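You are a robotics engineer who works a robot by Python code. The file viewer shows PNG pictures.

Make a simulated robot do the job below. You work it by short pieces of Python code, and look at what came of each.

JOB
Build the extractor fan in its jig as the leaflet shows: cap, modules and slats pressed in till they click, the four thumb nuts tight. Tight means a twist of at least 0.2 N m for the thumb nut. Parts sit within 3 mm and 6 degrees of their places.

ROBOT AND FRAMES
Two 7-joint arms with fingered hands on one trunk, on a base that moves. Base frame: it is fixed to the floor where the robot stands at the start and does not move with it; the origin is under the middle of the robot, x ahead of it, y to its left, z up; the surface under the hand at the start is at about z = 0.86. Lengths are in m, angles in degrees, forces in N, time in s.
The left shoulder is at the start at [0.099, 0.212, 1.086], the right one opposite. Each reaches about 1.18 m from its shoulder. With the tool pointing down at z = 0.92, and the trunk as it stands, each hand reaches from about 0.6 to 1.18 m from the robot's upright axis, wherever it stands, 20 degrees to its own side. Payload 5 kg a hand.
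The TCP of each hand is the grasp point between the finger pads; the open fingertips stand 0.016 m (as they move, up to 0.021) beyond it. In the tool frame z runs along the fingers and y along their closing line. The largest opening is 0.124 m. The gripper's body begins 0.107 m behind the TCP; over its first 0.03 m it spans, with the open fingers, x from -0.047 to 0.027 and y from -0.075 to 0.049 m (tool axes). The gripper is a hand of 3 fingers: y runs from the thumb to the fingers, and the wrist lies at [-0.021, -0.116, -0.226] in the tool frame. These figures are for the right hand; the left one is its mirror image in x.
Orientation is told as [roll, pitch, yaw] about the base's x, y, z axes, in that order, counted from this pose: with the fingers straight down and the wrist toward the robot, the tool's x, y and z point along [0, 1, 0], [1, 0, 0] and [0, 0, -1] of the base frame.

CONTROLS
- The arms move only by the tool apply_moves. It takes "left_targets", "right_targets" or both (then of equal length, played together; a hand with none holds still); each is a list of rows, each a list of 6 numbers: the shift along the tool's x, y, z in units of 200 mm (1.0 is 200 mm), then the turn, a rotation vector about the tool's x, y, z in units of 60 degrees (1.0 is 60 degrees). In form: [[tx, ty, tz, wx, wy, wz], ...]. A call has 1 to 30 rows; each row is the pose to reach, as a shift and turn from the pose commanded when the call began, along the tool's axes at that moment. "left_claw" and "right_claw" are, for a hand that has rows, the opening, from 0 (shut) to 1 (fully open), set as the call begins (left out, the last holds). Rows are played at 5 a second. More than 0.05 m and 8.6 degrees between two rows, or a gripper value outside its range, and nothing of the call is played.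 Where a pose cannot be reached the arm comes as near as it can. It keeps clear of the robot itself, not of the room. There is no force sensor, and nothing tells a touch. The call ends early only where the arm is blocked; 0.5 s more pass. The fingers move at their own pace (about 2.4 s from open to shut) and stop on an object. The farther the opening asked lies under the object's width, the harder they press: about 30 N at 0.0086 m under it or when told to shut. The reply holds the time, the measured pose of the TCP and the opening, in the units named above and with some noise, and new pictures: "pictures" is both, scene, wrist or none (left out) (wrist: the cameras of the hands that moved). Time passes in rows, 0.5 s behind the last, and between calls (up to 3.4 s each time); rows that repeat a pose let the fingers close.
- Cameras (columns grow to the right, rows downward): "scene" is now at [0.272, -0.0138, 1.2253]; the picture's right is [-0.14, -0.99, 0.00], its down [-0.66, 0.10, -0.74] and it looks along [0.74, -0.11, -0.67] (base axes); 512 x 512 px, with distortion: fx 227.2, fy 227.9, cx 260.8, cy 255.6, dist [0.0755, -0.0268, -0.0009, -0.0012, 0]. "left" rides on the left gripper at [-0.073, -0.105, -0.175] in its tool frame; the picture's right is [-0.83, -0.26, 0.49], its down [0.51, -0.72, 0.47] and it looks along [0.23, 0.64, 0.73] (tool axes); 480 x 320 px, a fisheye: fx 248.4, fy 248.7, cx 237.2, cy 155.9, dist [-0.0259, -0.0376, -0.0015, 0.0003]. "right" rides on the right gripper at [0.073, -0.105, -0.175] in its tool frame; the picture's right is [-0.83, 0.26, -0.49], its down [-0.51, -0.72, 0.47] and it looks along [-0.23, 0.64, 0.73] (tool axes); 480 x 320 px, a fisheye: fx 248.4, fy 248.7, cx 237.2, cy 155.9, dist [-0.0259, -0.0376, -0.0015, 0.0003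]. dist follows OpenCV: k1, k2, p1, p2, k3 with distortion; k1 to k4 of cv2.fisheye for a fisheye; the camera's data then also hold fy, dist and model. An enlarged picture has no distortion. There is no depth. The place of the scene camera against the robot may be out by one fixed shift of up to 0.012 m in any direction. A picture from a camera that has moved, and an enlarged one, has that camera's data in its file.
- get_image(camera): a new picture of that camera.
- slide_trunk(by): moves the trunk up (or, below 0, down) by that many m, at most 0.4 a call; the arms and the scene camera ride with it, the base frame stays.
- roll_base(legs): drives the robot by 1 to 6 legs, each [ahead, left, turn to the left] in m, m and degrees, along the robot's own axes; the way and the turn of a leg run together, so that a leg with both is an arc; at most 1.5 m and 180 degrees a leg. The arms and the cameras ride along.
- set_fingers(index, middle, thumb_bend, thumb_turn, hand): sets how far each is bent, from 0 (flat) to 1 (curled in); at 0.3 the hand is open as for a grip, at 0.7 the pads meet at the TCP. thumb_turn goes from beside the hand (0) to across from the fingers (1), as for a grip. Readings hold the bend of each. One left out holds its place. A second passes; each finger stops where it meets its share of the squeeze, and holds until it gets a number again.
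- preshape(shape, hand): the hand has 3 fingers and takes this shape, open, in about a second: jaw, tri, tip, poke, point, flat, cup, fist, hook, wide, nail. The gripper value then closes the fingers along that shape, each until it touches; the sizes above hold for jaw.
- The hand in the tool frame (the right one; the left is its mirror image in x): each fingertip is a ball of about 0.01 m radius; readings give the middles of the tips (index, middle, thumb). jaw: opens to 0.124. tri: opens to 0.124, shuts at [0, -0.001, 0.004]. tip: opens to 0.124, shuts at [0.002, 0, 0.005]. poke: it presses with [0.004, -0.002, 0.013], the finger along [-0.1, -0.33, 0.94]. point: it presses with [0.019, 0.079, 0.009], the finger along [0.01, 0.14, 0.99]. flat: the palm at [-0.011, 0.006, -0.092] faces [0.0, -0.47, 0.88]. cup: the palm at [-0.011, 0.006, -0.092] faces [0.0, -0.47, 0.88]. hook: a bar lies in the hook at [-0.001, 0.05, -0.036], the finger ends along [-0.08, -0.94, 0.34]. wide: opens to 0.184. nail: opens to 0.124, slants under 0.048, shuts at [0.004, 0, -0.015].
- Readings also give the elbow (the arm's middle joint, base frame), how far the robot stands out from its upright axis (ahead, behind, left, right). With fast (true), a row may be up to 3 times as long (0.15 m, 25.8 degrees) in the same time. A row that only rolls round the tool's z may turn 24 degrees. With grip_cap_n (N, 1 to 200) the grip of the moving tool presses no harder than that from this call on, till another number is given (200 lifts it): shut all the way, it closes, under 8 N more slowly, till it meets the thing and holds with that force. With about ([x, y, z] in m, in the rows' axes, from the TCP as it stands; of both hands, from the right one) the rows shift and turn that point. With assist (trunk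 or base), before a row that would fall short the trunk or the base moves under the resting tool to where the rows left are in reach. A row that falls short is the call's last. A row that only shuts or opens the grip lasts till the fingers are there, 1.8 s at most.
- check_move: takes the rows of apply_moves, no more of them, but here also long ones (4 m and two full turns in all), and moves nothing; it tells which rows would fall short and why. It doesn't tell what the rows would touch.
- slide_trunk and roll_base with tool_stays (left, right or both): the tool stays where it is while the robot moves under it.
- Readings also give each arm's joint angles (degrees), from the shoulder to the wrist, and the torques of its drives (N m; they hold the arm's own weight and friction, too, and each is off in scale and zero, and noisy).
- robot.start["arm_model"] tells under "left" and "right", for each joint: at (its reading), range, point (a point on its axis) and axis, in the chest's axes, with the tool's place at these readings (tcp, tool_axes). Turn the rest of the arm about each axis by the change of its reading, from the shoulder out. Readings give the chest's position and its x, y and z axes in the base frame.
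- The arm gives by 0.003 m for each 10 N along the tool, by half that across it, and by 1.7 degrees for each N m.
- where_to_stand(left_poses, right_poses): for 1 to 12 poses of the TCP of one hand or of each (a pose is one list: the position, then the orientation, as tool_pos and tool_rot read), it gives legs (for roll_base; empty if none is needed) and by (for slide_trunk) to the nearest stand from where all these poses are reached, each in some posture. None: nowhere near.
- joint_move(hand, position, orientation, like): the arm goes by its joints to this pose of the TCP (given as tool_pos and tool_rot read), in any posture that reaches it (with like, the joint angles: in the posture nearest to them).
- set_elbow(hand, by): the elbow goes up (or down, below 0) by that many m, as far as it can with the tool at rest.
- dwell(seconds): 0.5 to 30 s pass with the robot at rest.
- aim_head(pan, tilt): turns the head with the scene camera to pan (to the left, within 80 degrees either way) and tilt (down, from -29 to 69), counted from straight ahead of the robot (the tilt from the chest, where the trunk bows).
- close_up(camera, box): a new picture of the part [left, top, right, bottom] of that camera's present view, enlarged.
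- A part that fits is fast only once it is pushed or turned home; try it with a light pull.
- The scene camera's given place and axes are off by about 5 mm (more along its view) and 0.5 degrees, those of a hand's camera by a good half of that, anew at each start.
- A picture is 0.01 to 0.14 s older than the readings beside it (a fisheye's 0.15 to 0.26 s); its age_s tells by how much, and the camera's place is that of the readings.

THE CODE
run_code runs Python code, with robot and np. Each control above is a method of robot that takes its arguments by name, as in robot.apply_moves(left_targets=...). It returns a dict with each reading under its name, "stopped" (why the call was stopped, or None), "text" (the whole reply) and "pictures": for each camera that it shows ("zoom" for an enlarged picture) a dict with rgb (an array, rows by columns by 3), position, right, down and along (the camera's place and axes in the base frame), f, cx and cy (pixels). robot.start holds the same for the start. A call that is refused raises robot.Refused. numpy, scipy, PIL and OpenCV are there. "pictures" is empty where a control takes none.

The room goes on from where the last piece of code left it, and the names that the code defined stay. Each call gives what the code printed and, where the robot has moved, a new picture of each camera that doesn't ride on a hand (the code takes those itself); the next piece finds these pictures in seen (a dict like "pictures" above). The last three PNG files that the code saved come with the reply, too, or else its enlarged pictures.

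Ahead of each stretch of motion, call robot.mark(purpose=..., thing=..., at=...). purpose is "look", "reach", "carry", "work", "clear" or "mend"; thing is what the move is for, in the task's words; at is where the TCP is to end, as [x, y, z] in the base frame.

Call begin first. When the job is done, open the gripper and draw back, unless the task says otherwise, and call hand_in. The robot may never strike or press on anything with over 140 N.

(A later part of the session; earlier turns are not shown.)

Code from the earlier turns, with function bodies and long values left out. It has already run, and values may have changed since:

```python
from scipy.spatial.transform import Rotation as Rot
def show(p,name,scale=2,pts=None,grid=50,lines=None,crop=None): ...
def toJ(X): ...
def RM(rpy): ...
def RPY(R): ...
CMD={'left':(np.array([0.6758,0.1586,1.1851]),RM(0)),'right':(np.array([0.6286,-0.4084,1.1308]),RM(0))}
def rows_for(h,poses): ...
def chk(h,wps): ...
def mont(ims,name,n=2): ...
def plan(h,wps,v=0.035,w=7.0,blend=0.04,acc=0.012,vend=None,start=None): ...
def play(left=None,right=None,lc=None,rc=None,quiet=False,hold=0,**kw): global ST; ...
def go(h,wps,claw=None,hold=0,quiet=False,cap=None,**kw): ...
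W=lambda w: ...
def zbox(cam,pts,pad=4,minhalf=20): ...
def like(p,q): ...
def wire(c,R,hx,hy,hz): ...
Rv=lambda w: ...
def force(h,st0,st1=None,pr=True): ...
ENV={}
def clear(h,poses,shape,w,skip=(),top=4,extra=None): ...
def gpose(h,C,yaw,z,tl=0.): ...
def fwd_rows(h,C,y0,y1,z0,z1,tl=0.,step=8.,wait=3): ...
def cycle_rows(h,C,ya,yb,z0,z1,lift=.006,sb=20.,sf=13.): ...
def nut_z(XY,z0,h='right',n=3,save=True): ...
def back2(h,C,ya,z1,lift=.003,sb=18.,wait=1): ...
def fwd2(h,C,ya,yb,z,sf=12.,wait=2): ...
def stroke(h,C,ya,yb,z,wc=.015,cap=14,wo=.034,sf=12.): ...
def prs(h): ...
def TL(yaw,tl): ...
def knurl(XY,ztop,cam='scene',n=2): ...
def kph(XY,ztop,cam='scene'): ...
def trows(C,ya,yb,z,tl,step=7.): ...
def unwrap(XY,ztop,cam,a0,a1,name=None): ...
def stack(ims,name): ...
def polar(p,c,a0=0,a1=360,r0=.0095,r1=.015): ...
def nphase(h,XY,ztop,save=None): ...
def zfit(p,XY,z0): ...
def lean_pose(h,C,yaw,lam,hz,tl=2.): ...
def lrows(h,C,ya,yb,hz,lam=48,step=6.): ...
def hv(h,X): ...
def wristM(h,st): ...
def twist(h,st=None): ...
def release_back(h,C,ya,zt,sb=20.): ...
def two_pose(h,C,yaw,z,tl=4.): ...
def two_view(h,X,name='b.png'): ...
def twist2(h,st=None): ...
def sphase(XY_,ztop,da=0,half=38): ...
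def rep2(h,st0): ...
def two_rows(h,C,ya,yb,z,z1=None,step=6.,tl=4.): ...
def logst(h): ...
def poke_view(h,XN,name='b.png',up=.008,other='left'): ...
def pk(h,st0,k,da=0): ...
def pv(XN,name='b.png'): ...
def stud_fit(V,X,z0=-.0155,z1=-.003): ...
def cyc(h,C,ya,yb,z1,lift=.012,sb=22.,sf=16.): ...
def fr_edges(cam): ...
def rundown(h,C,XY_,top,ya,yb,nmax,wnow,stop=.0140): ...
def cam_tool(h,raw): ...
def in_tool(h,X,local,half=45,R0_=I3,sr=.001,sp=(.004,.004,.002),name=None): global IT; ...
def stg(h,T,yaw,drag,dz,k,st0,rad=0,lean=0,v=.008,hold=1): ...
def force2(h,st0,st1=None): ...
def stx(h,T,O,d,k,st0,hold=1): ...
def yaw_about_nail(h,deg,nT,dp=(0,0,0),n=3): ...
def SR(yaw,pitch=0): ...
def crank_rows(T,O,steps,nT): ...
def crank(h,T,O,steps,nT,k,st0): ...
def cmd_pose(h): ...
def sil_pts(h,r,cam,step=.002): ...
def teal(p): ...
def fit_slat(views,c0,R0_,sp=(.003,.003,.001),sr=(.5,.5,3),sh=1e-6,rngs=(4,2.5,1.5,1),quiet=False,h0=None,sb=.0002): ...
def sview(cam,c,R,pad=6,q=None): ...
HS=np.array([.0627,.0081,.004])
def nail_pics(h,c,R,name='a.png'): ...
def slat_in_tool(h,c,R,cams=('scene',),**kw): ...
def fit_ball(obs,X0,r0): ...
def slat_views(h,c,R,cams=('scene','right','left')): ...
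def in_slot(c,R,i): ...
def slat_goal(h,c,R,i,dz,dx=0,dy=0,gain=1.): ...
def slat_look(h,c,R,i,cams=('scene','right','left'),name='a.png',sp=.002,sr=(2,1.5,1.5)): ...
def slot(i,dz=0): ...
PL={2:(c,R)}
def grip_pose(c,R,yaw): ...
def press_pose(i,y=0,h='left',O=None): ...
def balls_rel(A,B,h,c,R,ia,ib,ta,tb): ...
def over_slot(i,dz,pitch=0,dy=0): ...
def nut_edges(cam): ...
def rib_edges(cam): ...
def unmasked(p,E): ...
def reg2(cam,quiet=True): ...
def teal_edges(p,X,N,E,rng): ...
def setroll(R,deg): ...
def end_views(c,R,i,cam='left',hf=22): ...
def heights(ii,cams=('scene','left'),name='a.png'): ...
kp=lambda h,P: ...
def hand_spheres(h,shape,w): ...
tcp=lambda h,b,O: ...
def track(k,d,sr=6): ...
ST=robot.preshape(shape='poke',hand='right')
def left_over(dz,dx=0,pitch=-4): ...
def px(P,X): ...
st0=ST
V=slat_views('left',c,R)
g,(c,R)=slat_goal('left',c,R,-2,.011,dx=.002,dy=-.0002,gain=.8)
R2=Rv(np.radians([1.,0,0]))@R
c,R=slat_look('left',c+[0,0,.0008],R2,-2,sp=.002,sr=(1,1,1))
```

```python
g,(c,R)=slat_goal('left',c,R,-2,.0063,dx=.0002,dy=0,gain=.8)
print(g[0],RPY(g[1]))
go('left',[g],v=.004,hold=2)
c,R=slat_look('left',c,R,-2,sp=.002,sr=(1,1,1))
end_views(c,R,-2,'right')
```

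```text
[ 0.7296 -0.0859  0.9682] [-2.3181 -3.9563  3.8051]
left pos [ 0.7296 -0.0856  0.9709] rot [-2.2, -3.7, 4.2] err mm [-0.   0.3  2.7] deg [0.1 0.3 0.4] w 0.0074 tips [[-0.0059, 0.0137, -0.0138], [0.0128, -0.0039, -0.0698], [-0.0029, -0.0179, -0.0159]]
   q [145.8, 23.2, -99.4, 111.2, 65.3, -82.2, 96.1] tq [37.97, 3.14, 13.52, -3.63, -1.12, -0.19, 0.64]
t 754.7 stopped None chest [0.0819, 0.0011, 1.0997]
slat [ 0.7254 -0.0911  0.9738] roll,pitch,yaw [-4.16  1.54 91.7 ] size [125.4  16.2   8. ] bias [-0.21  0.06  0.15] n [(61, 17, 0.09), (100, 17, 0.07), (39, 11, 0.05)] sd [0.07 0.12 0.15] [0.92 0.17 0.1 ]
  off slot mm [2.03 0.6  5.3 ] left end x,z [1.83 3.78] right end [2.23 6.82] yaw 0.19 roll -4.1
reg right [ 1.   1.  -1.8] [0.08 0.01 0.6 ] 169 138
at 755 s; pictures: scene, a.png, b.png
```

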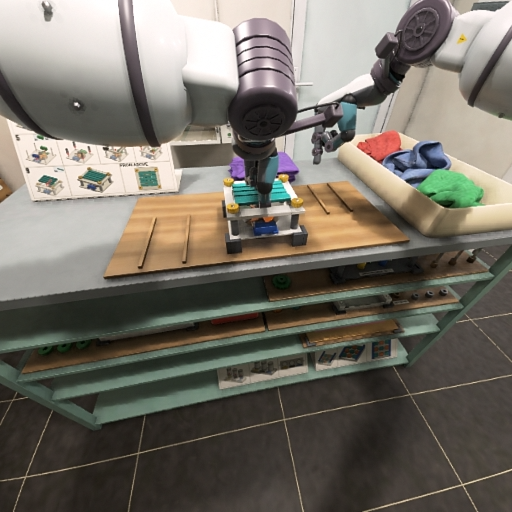

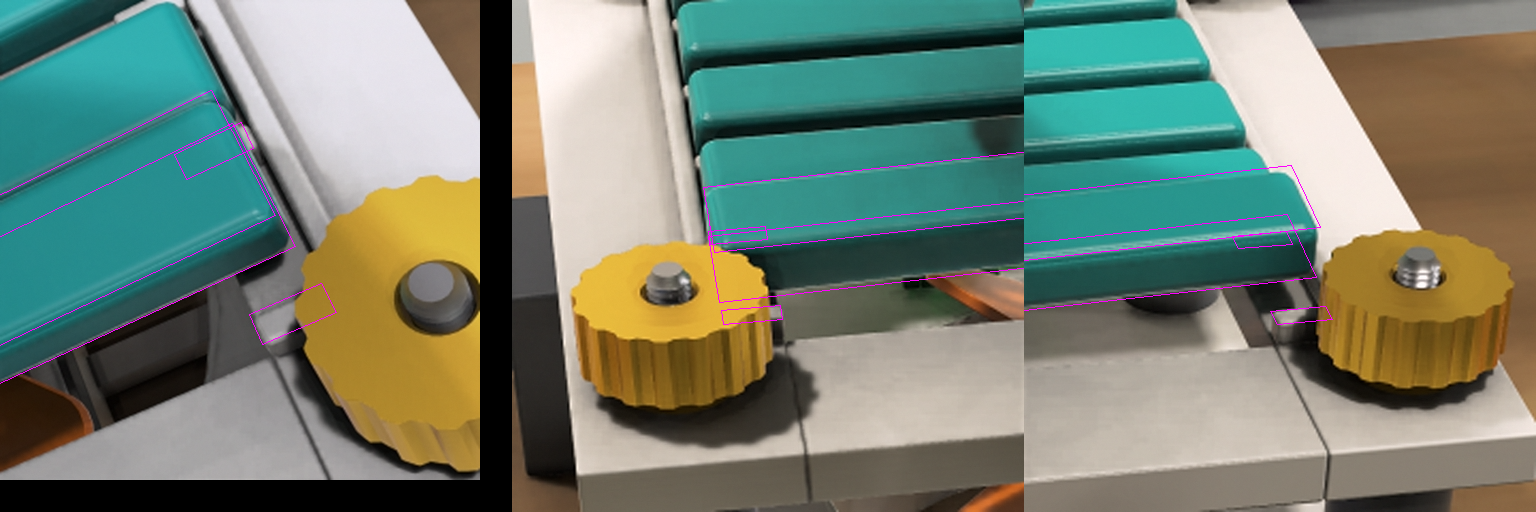

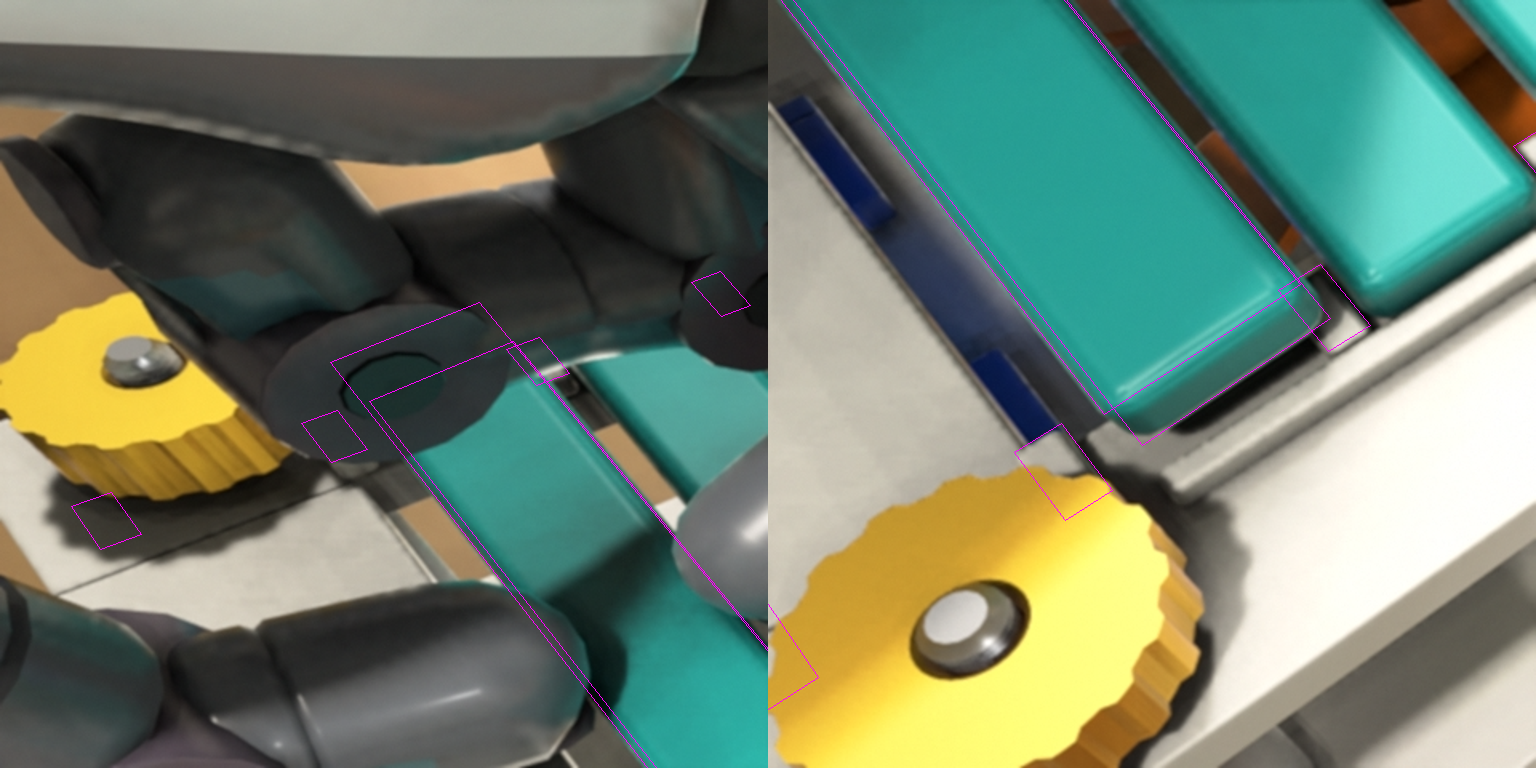

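```python
g,(c,R)=slat_goal('left',c,R,-2,.0053,dx=0,dy=0,gain=.85)
# level only by half, since the slat can pivot in the pinch
p,Rh=CMD['left']; w=Rot.from_matrix(g[1]@Rh.T).as_rotvec(); w[0]*=.5; g=(g[0],Rv(w)@Rh)
print(g[0],RPY(g[1]))
go('left',[g],v=.003,hold=2)
R=Rv(np.radians([-.7,0,0]))@R
c,R=slat_look('left',c,R,-2,sp=.002,sr=(1,1.5,1))
end_views(c,R,-2,'right')
```

```text
[ 0.7279 -0.0864  0.9683] [-1.6875 -3.9641  3.5969]
left pos [ 0.7295 -0.0871  0.9695] rot [-1.7, -3.9, 4.0] err mm [ 1.6 -0.7  1.2] deg [-0.   0.1  0.4] w 0.0074 tips [[-0.0059, 0.0137, -0.0138], [0.0128, -0.0039, -0.0698], [-0.0029, -0.0179, -0.0159]]
   q [145.9, 23.0, -99.4, 111.3, 65.3, -82.5, 95.8] tq [37.49, 3.74, 13.39, -4.03, -1.15, -0.1, 0.61]
t 755.6 stopped None chest [0.0819, 0.0009, 1.0997]
slat [ 0.7237 -0.0916  0.9741] roll,pitch,yaw [-4.09  1.27 91.28] size [125.4  16.2   8. ] bias [0.07 0.07 0.06] n [(63, 18, 0.08), (100, 18, 0.07), (42, 13, 0.07)] sd [0.07 0.12 0.15] [0.92 0.16 0.09]
  off slot mm [0.33 0.18 5.6 ] left end x,z [0.57 4.35] right end [0.1  6.84] yaw -0.23 roll -4.1
reg right [ 1.1  1.9 -1.8] [0.06 0.02 0.62] 171 136
at 756 s; pictures: scene, a.png, b.png
```

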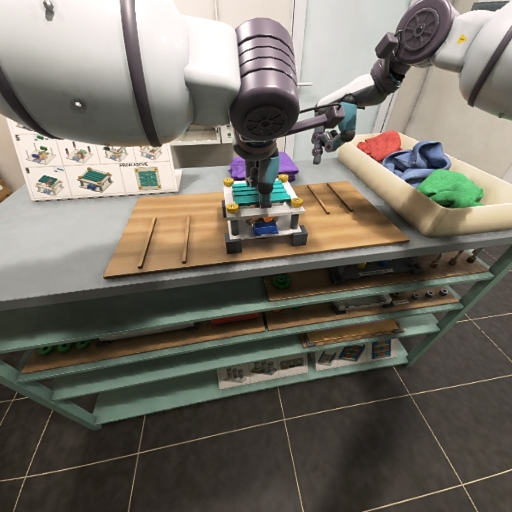

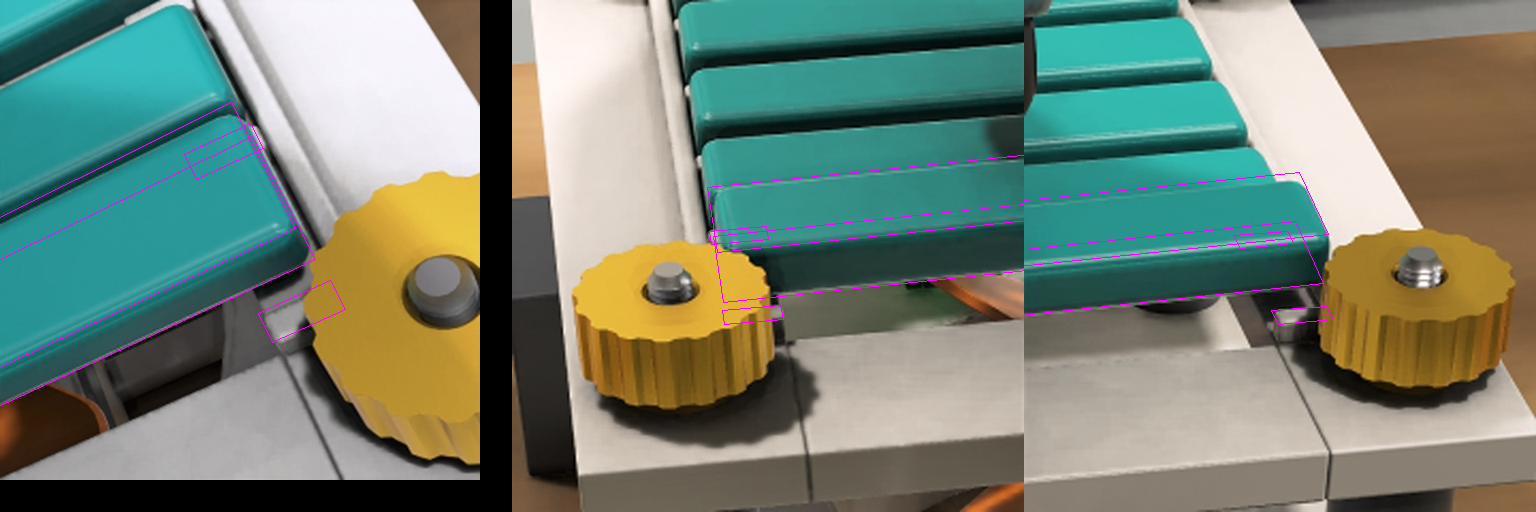

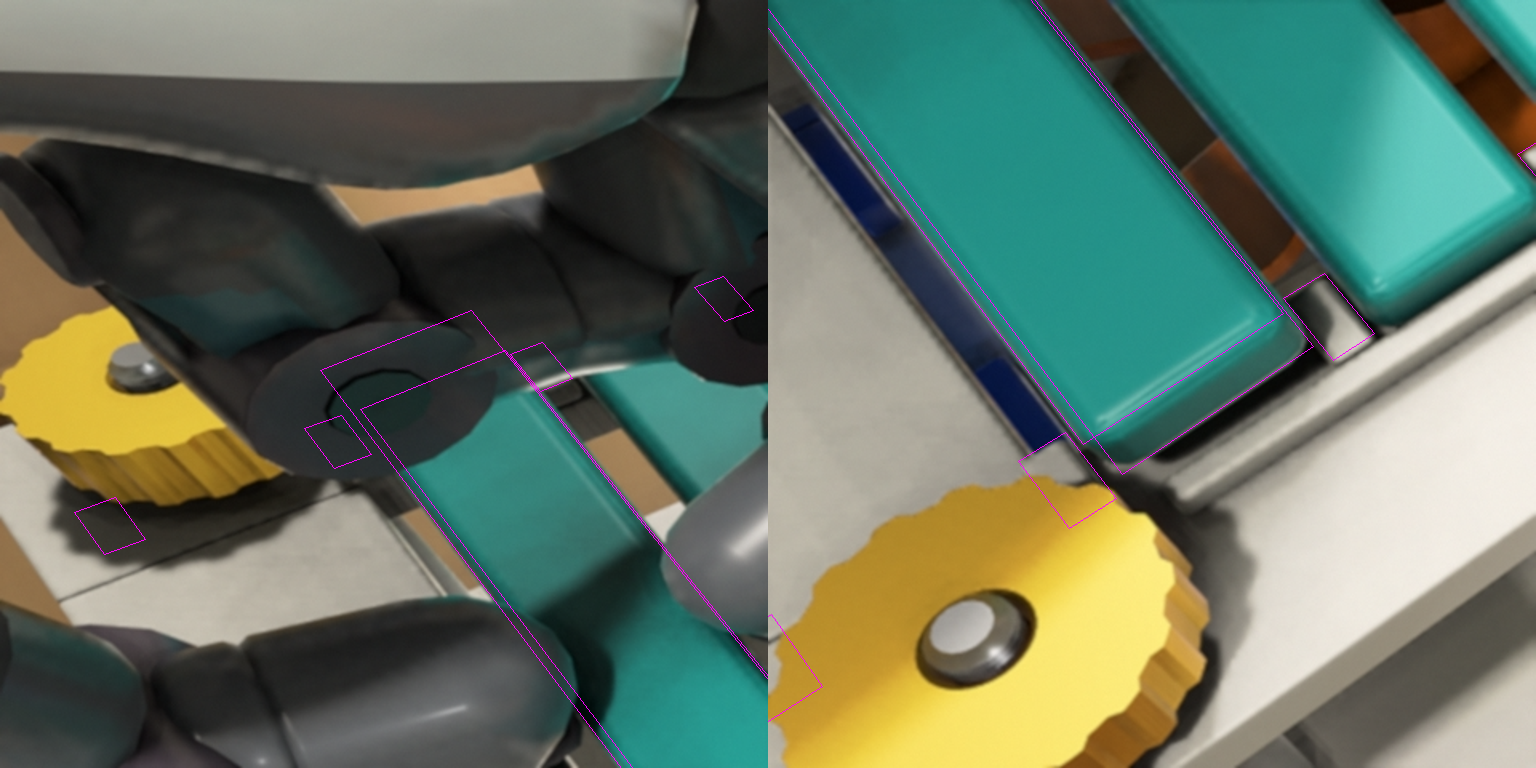

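```python
p,Rh=CMD['left']
go('left',[(p+[-.0003,-.0001,-.0036],Rv(np.radians([.3,0,.15]))@Rh)],v=.003,hold=2)
force('left',st0)
c=c+[0,0,-.003]
c,R=slat_look('left',c,R,-2,sp=.002,sr=(1,1.5,1))
end_views(c,R,-2,'right')
```

```text
left pos [ 0.728  -0.0862  0.9684] rot [-1.8, -4.0, 4.1] err mm [0.4 0.3 3.7] deg [-0.4 -0.   0.3] w 0.0077 tips [[-0.0059, 0.0137, -0.0138], [0.0128, -0.0039, -0.0698], [-0.0029, -0.0179, -0.0159]]
   q [145.7, 23.0, -99.5, 111.3, 65.1, -82.5, 95.9] tq [35.5, 1.82, 11.84, -2.62, -0.57, 0.19, 0.68]
t 756.5 stopped None chest [0.0816, 0.0014, 1.0998]
force on hand [0.5 1.2 4.6] resid [ 0.2   0.34 -0.23  0.87 -0.05 -0.02  0.11]
slat [ 0.7237 -0.0918  0.9725] roll,pitch,yaw [-4.05  0.45 91.27] size [125.4  16.2   8. ] bias [0.02 0.06 0.07] n [(62, 17, 0.06), (103, 17, 0.06), (43, 14, 0.06)] sd [0.07 0.12 0.15] [0.91 0.16 0.1 ]
  off slot mm [ 0.3  -0.06  3.95] left end x,z [0.54 3.55] right end [0.05 4.35] yaw -0.24 roll -4.0
reg right [-0.5 -0.2 -1.4] [0.03 0.02 0.58] 166 140
at 757 s; pictures: scene, a.png, b.png
```

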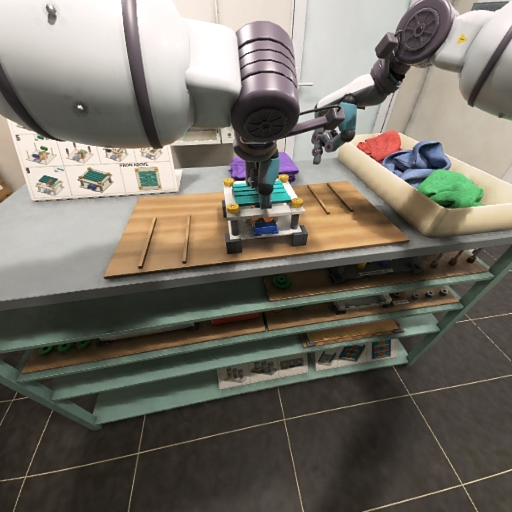

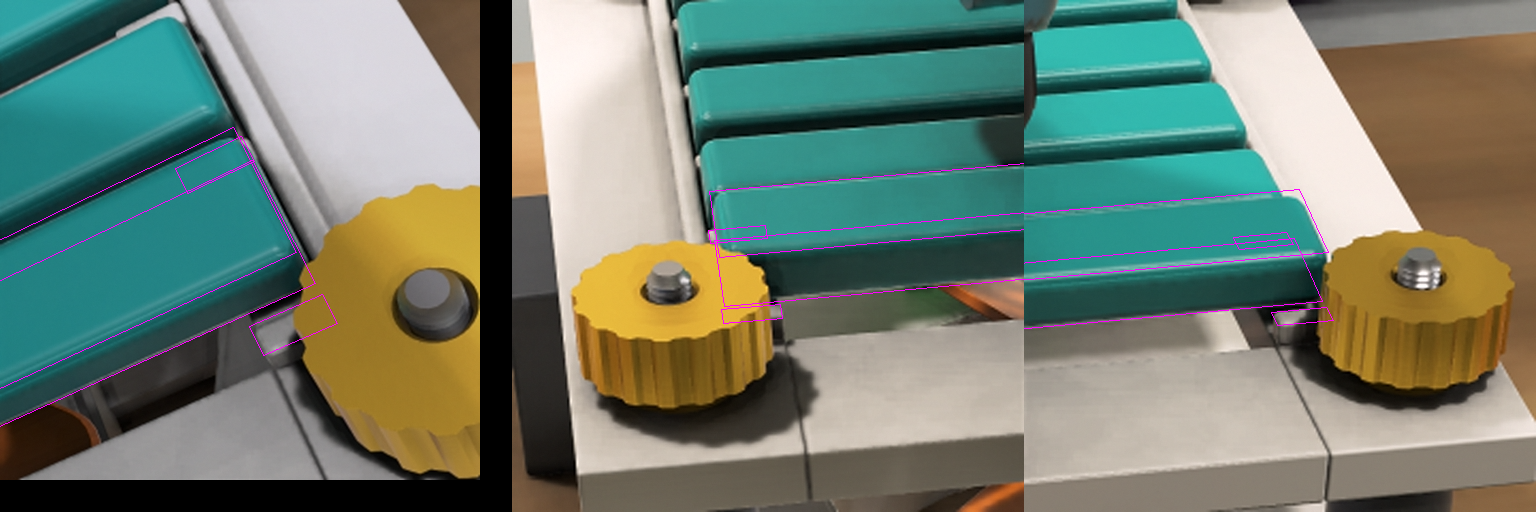

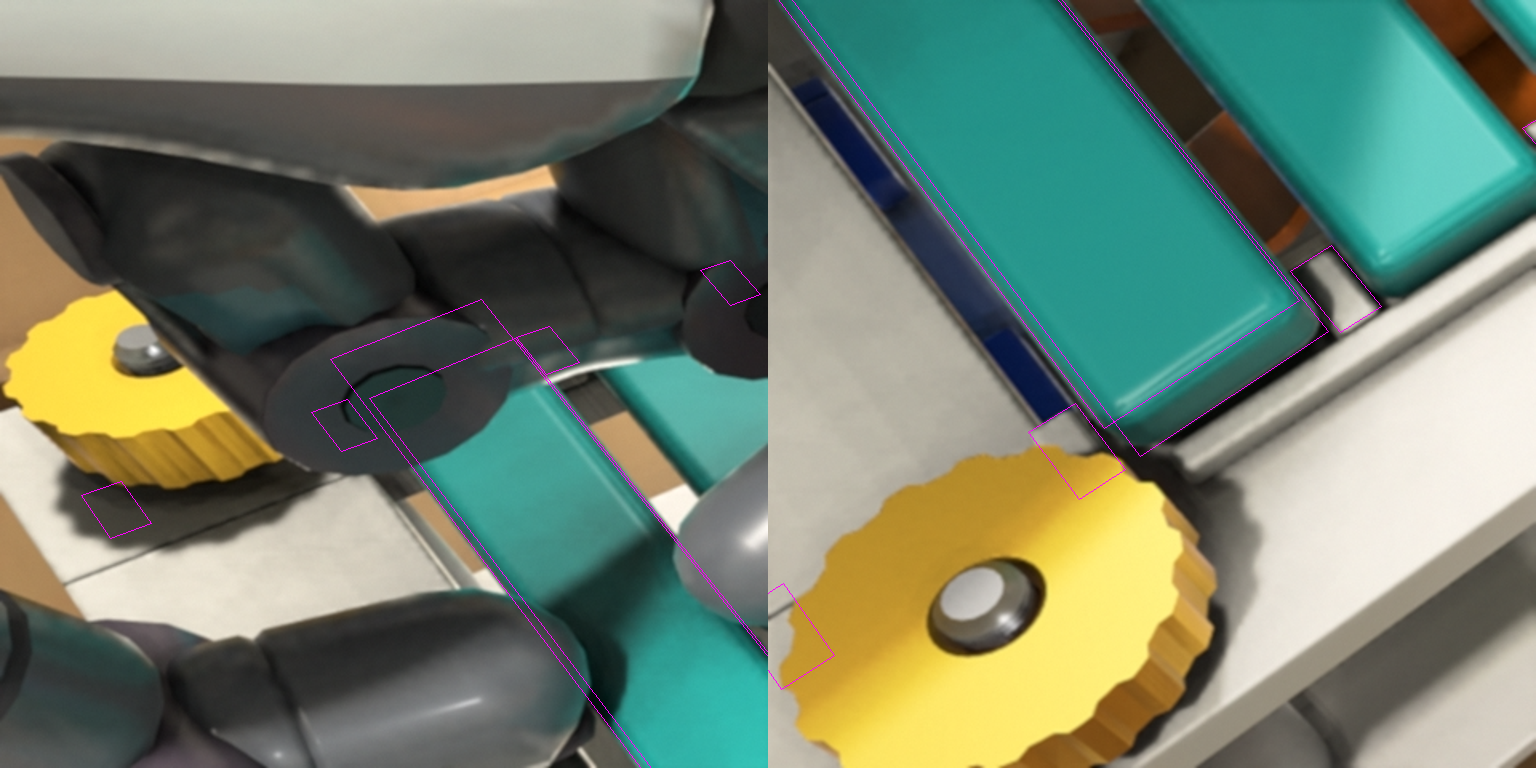

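```python
p,Rh=CMD['left']
robot.mark(purpose='clear',thing='slat',at=[float(x) for x in p+[0,0,.0015]])
go('left',[(p+[0,0,.0015],Rh)],claw=W(.020),v=.004,hold=2,cap=200)
c,R=slot(-2,.002)
c,R=slat_look('left',c,R,-2,sr=(2,2,1.5))
end_views(c,R,-2,'right')
```

```text
left pos [ 0.7264 -0.0868  0.969 ] rot [-1.7, -3.8, 4.1] err mm [-1.2 -0.3  2.8] deg [-0.3  0.2  0.4] w 0.0186 tips [[-0.0051, 0.0188, -0.0141], [0.0131, -0.0042, -0.0665], [-0.0034, -0.0222, -0.0159]]
   q [145.7, 23.0, -99.4, 111.5, 65.1, -82.6, 96.0] tq [38.14, 3.22, 13.24, -3.83, -1.17, -0.18, 0.64]
t 757.6 stopped None chest [0.0819, 0.0012, 1.0997]
slat [ 0.7229 -0.0915  0.9706] roll,pitch,yaw [ 0.63  0.55 91.44] size [125.4  16.2   8. ] bias [-0.08  0.02  0.17] n [(54, 16, 0.07), (111, 21, 0.14), (45, 16, 0.08)] sd [0.09 0.11 0.16] [1.55 0.17 0.1 ]
  off slot mm [-0.54  0.31  2.11] left end x,z [-0.48  1.6 ] right end [-0.61  2.61] yaw -0.06 roll 0.7
reg right [-0.3 -0.3 -1.7] [0.01 0.05 0.57] 161 135
at 758 s; pictures: scene, a.png, b.png
```

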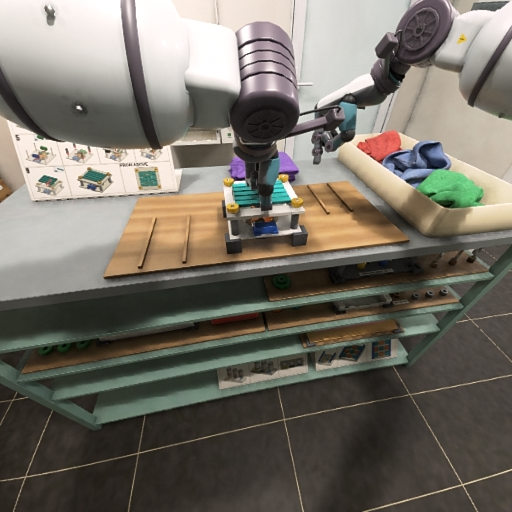

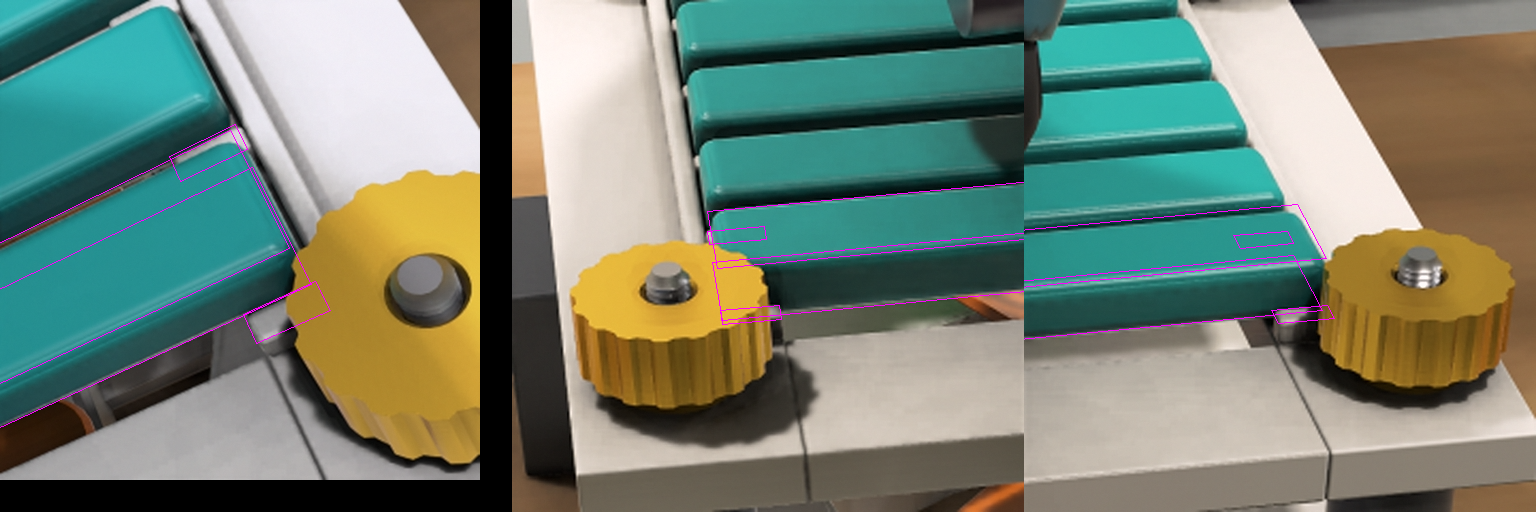

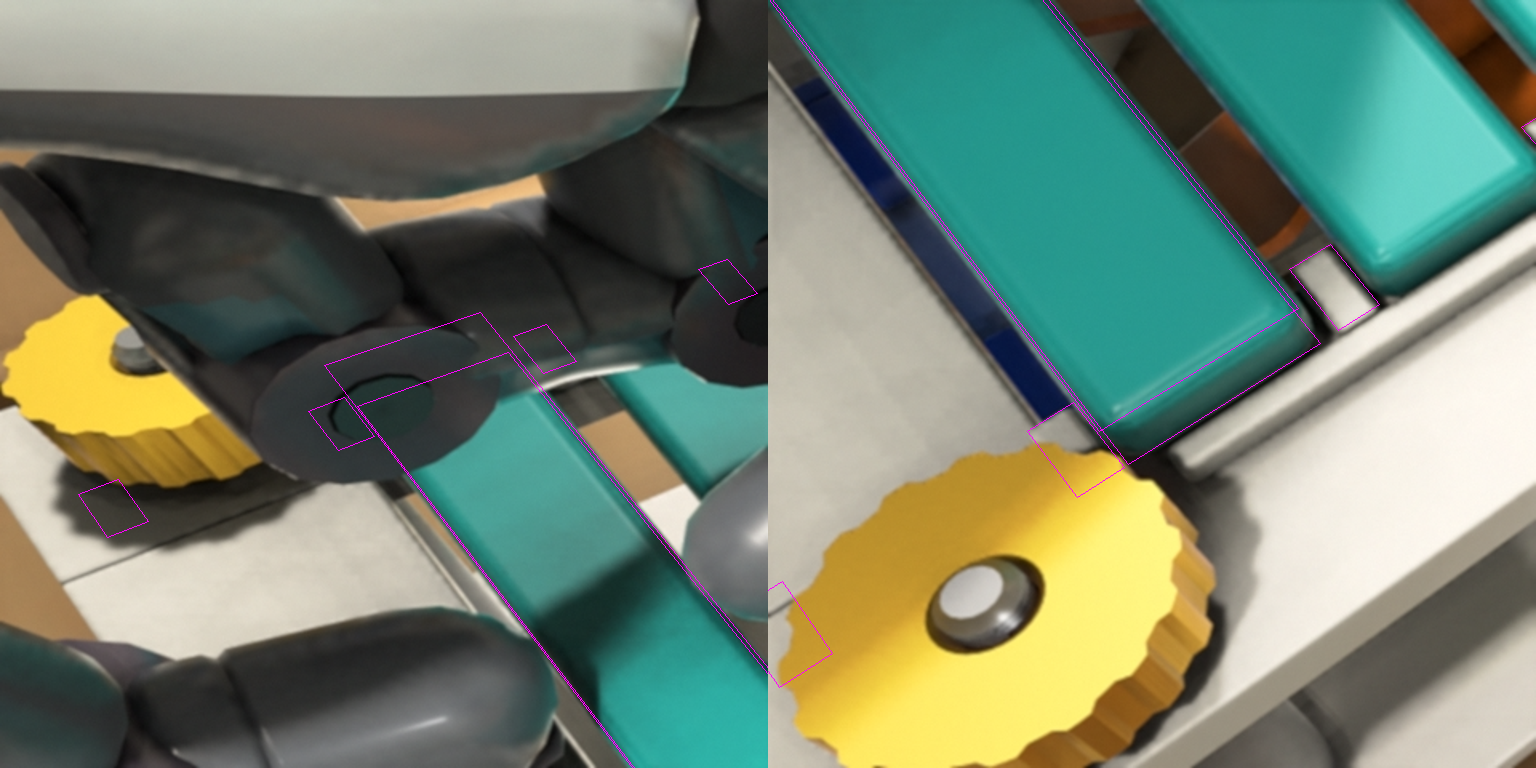

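```python
PL[-2]=(c,R); ENV['slat-2']=('b',c,R,HS)
OR_=RM(42)
pp=press_pose(-2,0,h='right',O=OR_); print(pp)
p,Rh=CMD['left']
LSB=(np.array([.80,.085,1.02]),RM(-55))
wl=[(p+[0,0,.02],Rh,.012),(p+[.003,.01,.052],RM((0,-2,0))),LSB]
rl=plan('left',wl)
wr=[(np.r_[pp[:2]+[.004,-.006],1.02],OR_),(pp+[.002,0,.006],OR_,.012)]
rr=[CMD['right']]*7+plan('right',wr,v=.03)
N=max(len(rl),len(rr)); rr+= [rr[-1]]*(N-len(rr)); rl+=[rl[-1]]*(N-len(rl))
dm=[round(float(min(np.linalg.norm(a-b) for a in kp('right',r_)+[r_[0]] for b in kp('left',l_)+[l_[0]])),3) for r_,l_ in zip(rr,rl)]; print(N,dm)
t=robot.check_move(left_targets=rows_for('left',rl),right_targets=rows_for('right',rr))['text']; print(t[:200])
print(clear('left',rl[2:],'nail',.02))
print(min(np.hypot(*(r_[0][:2]-ENV[n][1][:2]))+(1 if r_[0][2]>1.014 else 0) for r_ in rr for n in ['nutFR','nutBR']), [round(float(r_[0][2]),3) for r_ in rr])
print(chk('right',[(pp+[.002,0,.006],OR_),(pp+[.004,0,-.018],OR_)])[:100])
```

```text
[ 0.7209 -0.0979  0.986 ]
17 [0.167, 0.164, 0.163, 0.176, 0.202, 0.23, 0.251, 0.257, 0.255, 0.249, 0.244, 0.235, 0.222, 0.208, 0.203, 0.201, 0.2]
every row is in reach
left fingertips at the last pose, as now bent (base frame): [[0.806, 0.066, 1.036], [0.807, 0.097, 1.089], [0.784, 0.101, 1.038]]
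right fingertips at the last pose, as now bent (
slat-2 33.9 (row 0, [-0.003 -0.022 -0.016]); slat-1 35.3 (row 0, [-0.005  0.02  -0.014]); slat0 36.7 (row 0, [-0.005  0.028 -0.015]); slat1 38.6 (row 0, [-0.006  0.044 -0.016])
0.06368756210390139 [1.015, 1.015, 1.015, 1.015, 1.015, 1.015, 1.015, 1.015, 1.016, 1.017, 1.018, 1.018, 1.019, 1.019, 1.012, 1.001, 0.992]
right hand would fall short: row 1 (row 1: the arm would meet the other arm; short by 0.006 m and 1.
at 758 s; pictures: scene
```

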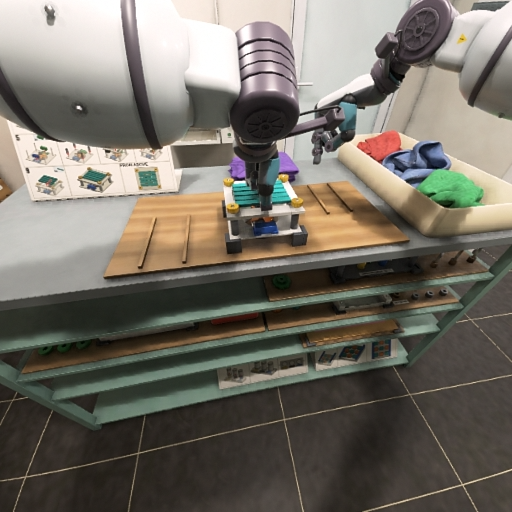

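```python
robot.mark(purpose='reach',thing='slat',at=[float(x) for x in pp])
play(left=rl,right=rr,hold=1)
st0=ST
X=slot(-2,.01)[0]
mont([show(like(zbox('scene',[X],minhalf=20),reg2('scene')),None,1.5,grid=0),show(like(zbox('left',[X],minhalf=40),reg2('left')),None,1.5,grid=0)],'b.png')
heights([-2,-1,0,1,2],('scene','left'))
```

```text
left pos [0.8011 0.0849 1.0217] rot [-0.1, -0.3, -54.9] err mm [ 1.1 -0.1  1.7] deg [-0.3 -0.1  0.1] w 0.0206 tips [[-0.0047, 0.0197, -0.014], [0.0131, -0.0046, -0.057], [-0.0028, -0.021, -0.0166]]
   q [138.0, 43.6, -87.9, 95.3, 101.4, -62.2, -2.6] tq [38.57, -0.57, 14.74, -1.74, 0.34, 1.0, 0.62]
right pos [ 0.7207 -0.0957  0.9924] rot [0.0, 0.0, 42.1] err mm [-2.2  2.2  0.4] deg [0.  0.  0.1] w 0.0002 tips [[0.0047, 0.0014, 0.0043], [-0.0124, -0.0046, -0.0564], [0.0083, -0.0046, -0.0502]]
   q [143.7, 51.4, -95.7, 113.4, -90.4, 58.6, -156.6] tq [31.29, -5.61, 16.48, -4.07, -0.15, -1.14, 0.31]
t 761.6 stopped None chest [0.0811, 0.0008, 1.1019]
-2  off slot mm [-0.29  0.08  2.14] left end x,z [-0.45  2.24] right end [-0.13  2.05] yaw 0.16 roll 0.0
-1  off slot mm [ 0.17 -0.1   0.97] left end x,z [0.23 1.36] right end [0.11 0.58] yaw -0.06 roll 0.0
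0  off slot mm [0.55 0.08 0.94] left end x,z [0.73 0.96] right end [0.38 0.92] yaw -0.17 roll 0.0
1  off slot mm [0.78 0.01 0.62] left end x,z [1.03 0.42] right end [0.53 0.81] yaw -0.24 roll 0.1
2  off slot mm [0.01 0.01 0.96] left end x,z [-0.54  1.36] right end [0.56 0.55] yaw 0.54 roll -0.1
at 762 s; pictures: scene, b.png, a.png
```

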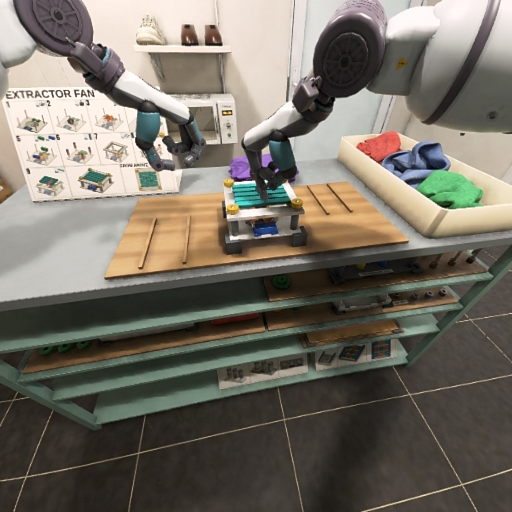

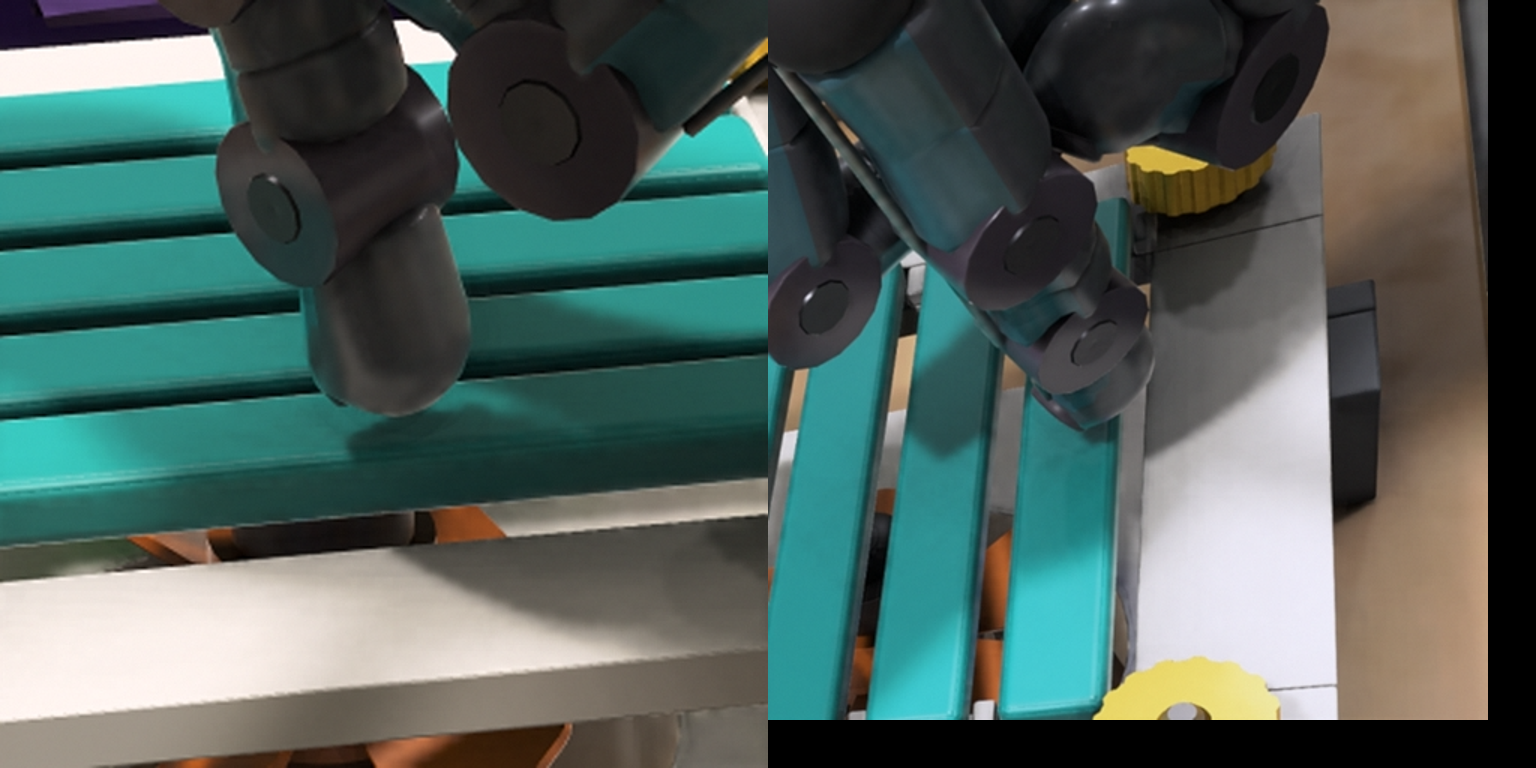

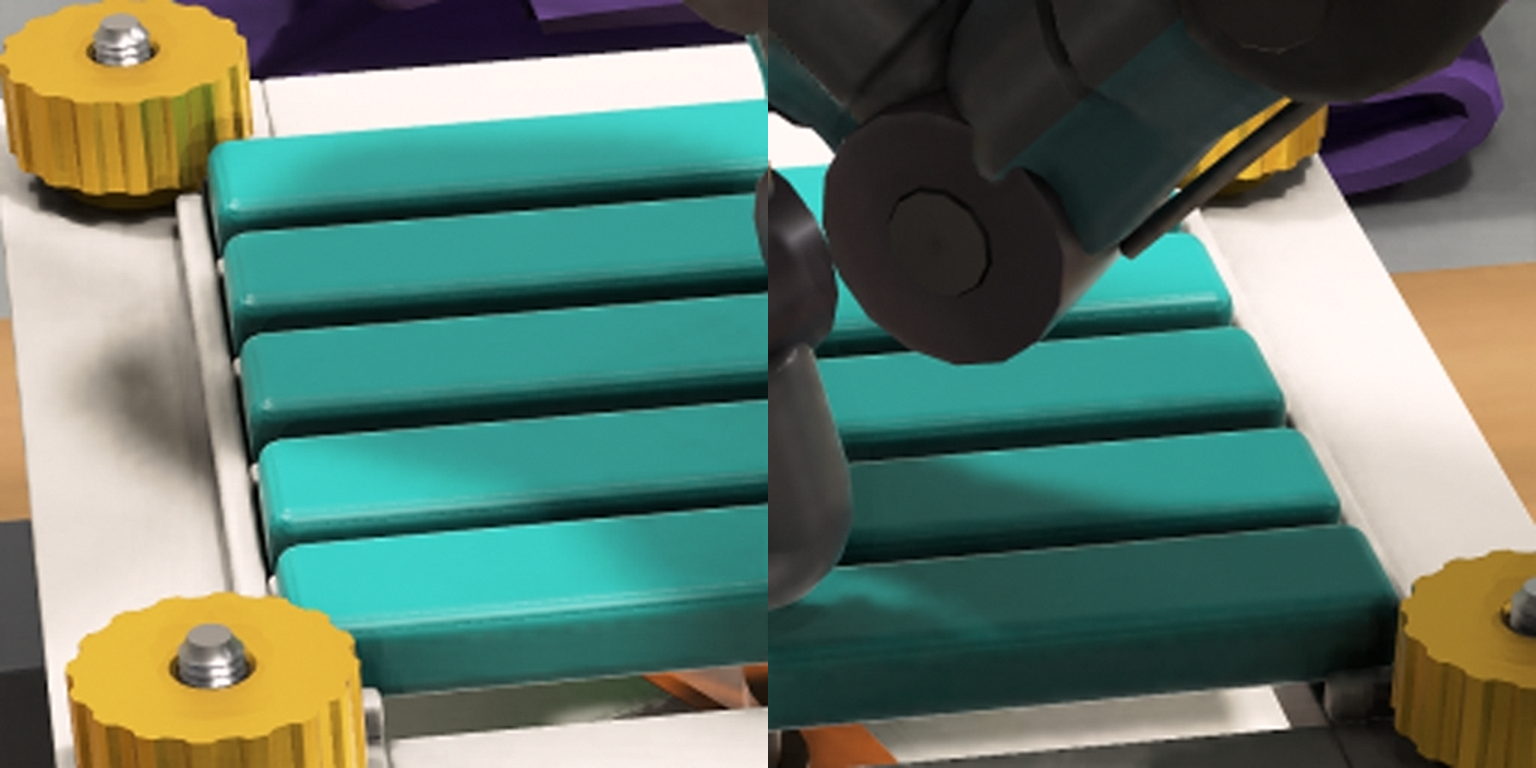

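```python
tgt=np.r_[pp[0]+.0045,pp[1],.969]
robot.mark(purpose='work',thing='slat',at=[float(x) for x in tgt])
go('right',[(np.r_[pp[0]+.004,pp[1],.987],OR_),(tgt,OR_)],v=.008,hold=1)
force('right',st0)
mont([show(like(zbox('scene',[X],minhalf=20),reg2('scene')),None,1.5,grid=0),show(like(zbox('left',[X],minhalf=40),reg2('left')),None,1.5,grid=0)],'b.png')
heights([-2],('scene','left'))
```

```text
right pos [ 0.7249 -0.0929  0.9865] rot [0.2, -1.1, 42.1] err mm [-0.5  5.  17.5] deg [ 0.9 -0.7  0.1] w 0.0002 tips [[0.005, -0.003, 0.0029], [-0.0124, -0.0046, -0.0564], [0.0083, -0.0046, -0.0502]]
   q [144.1, 51.4, -97.0, 113.2, -90.8, 56.4, -156.5] tq [11.61, -5.42, -3.21, 1.79, 1.02, 4.55, -0.43]
t 762.9 stopped None chest [0.0797, 0.0009, 1.0994]
force on hand [ 6.5  6.3 32.3] resid [ 1.28 -1.44 -0.11  0.35 -0.06  0.07 -0.14]
-2  off slot mm [-0.03  0.05  1.1 ] left end x,z [-0.24  1.27] right end [0.19 0.92] yaw 0.21 roll -0.0
at 763 s; pictures: scene, b.png, a.png
```

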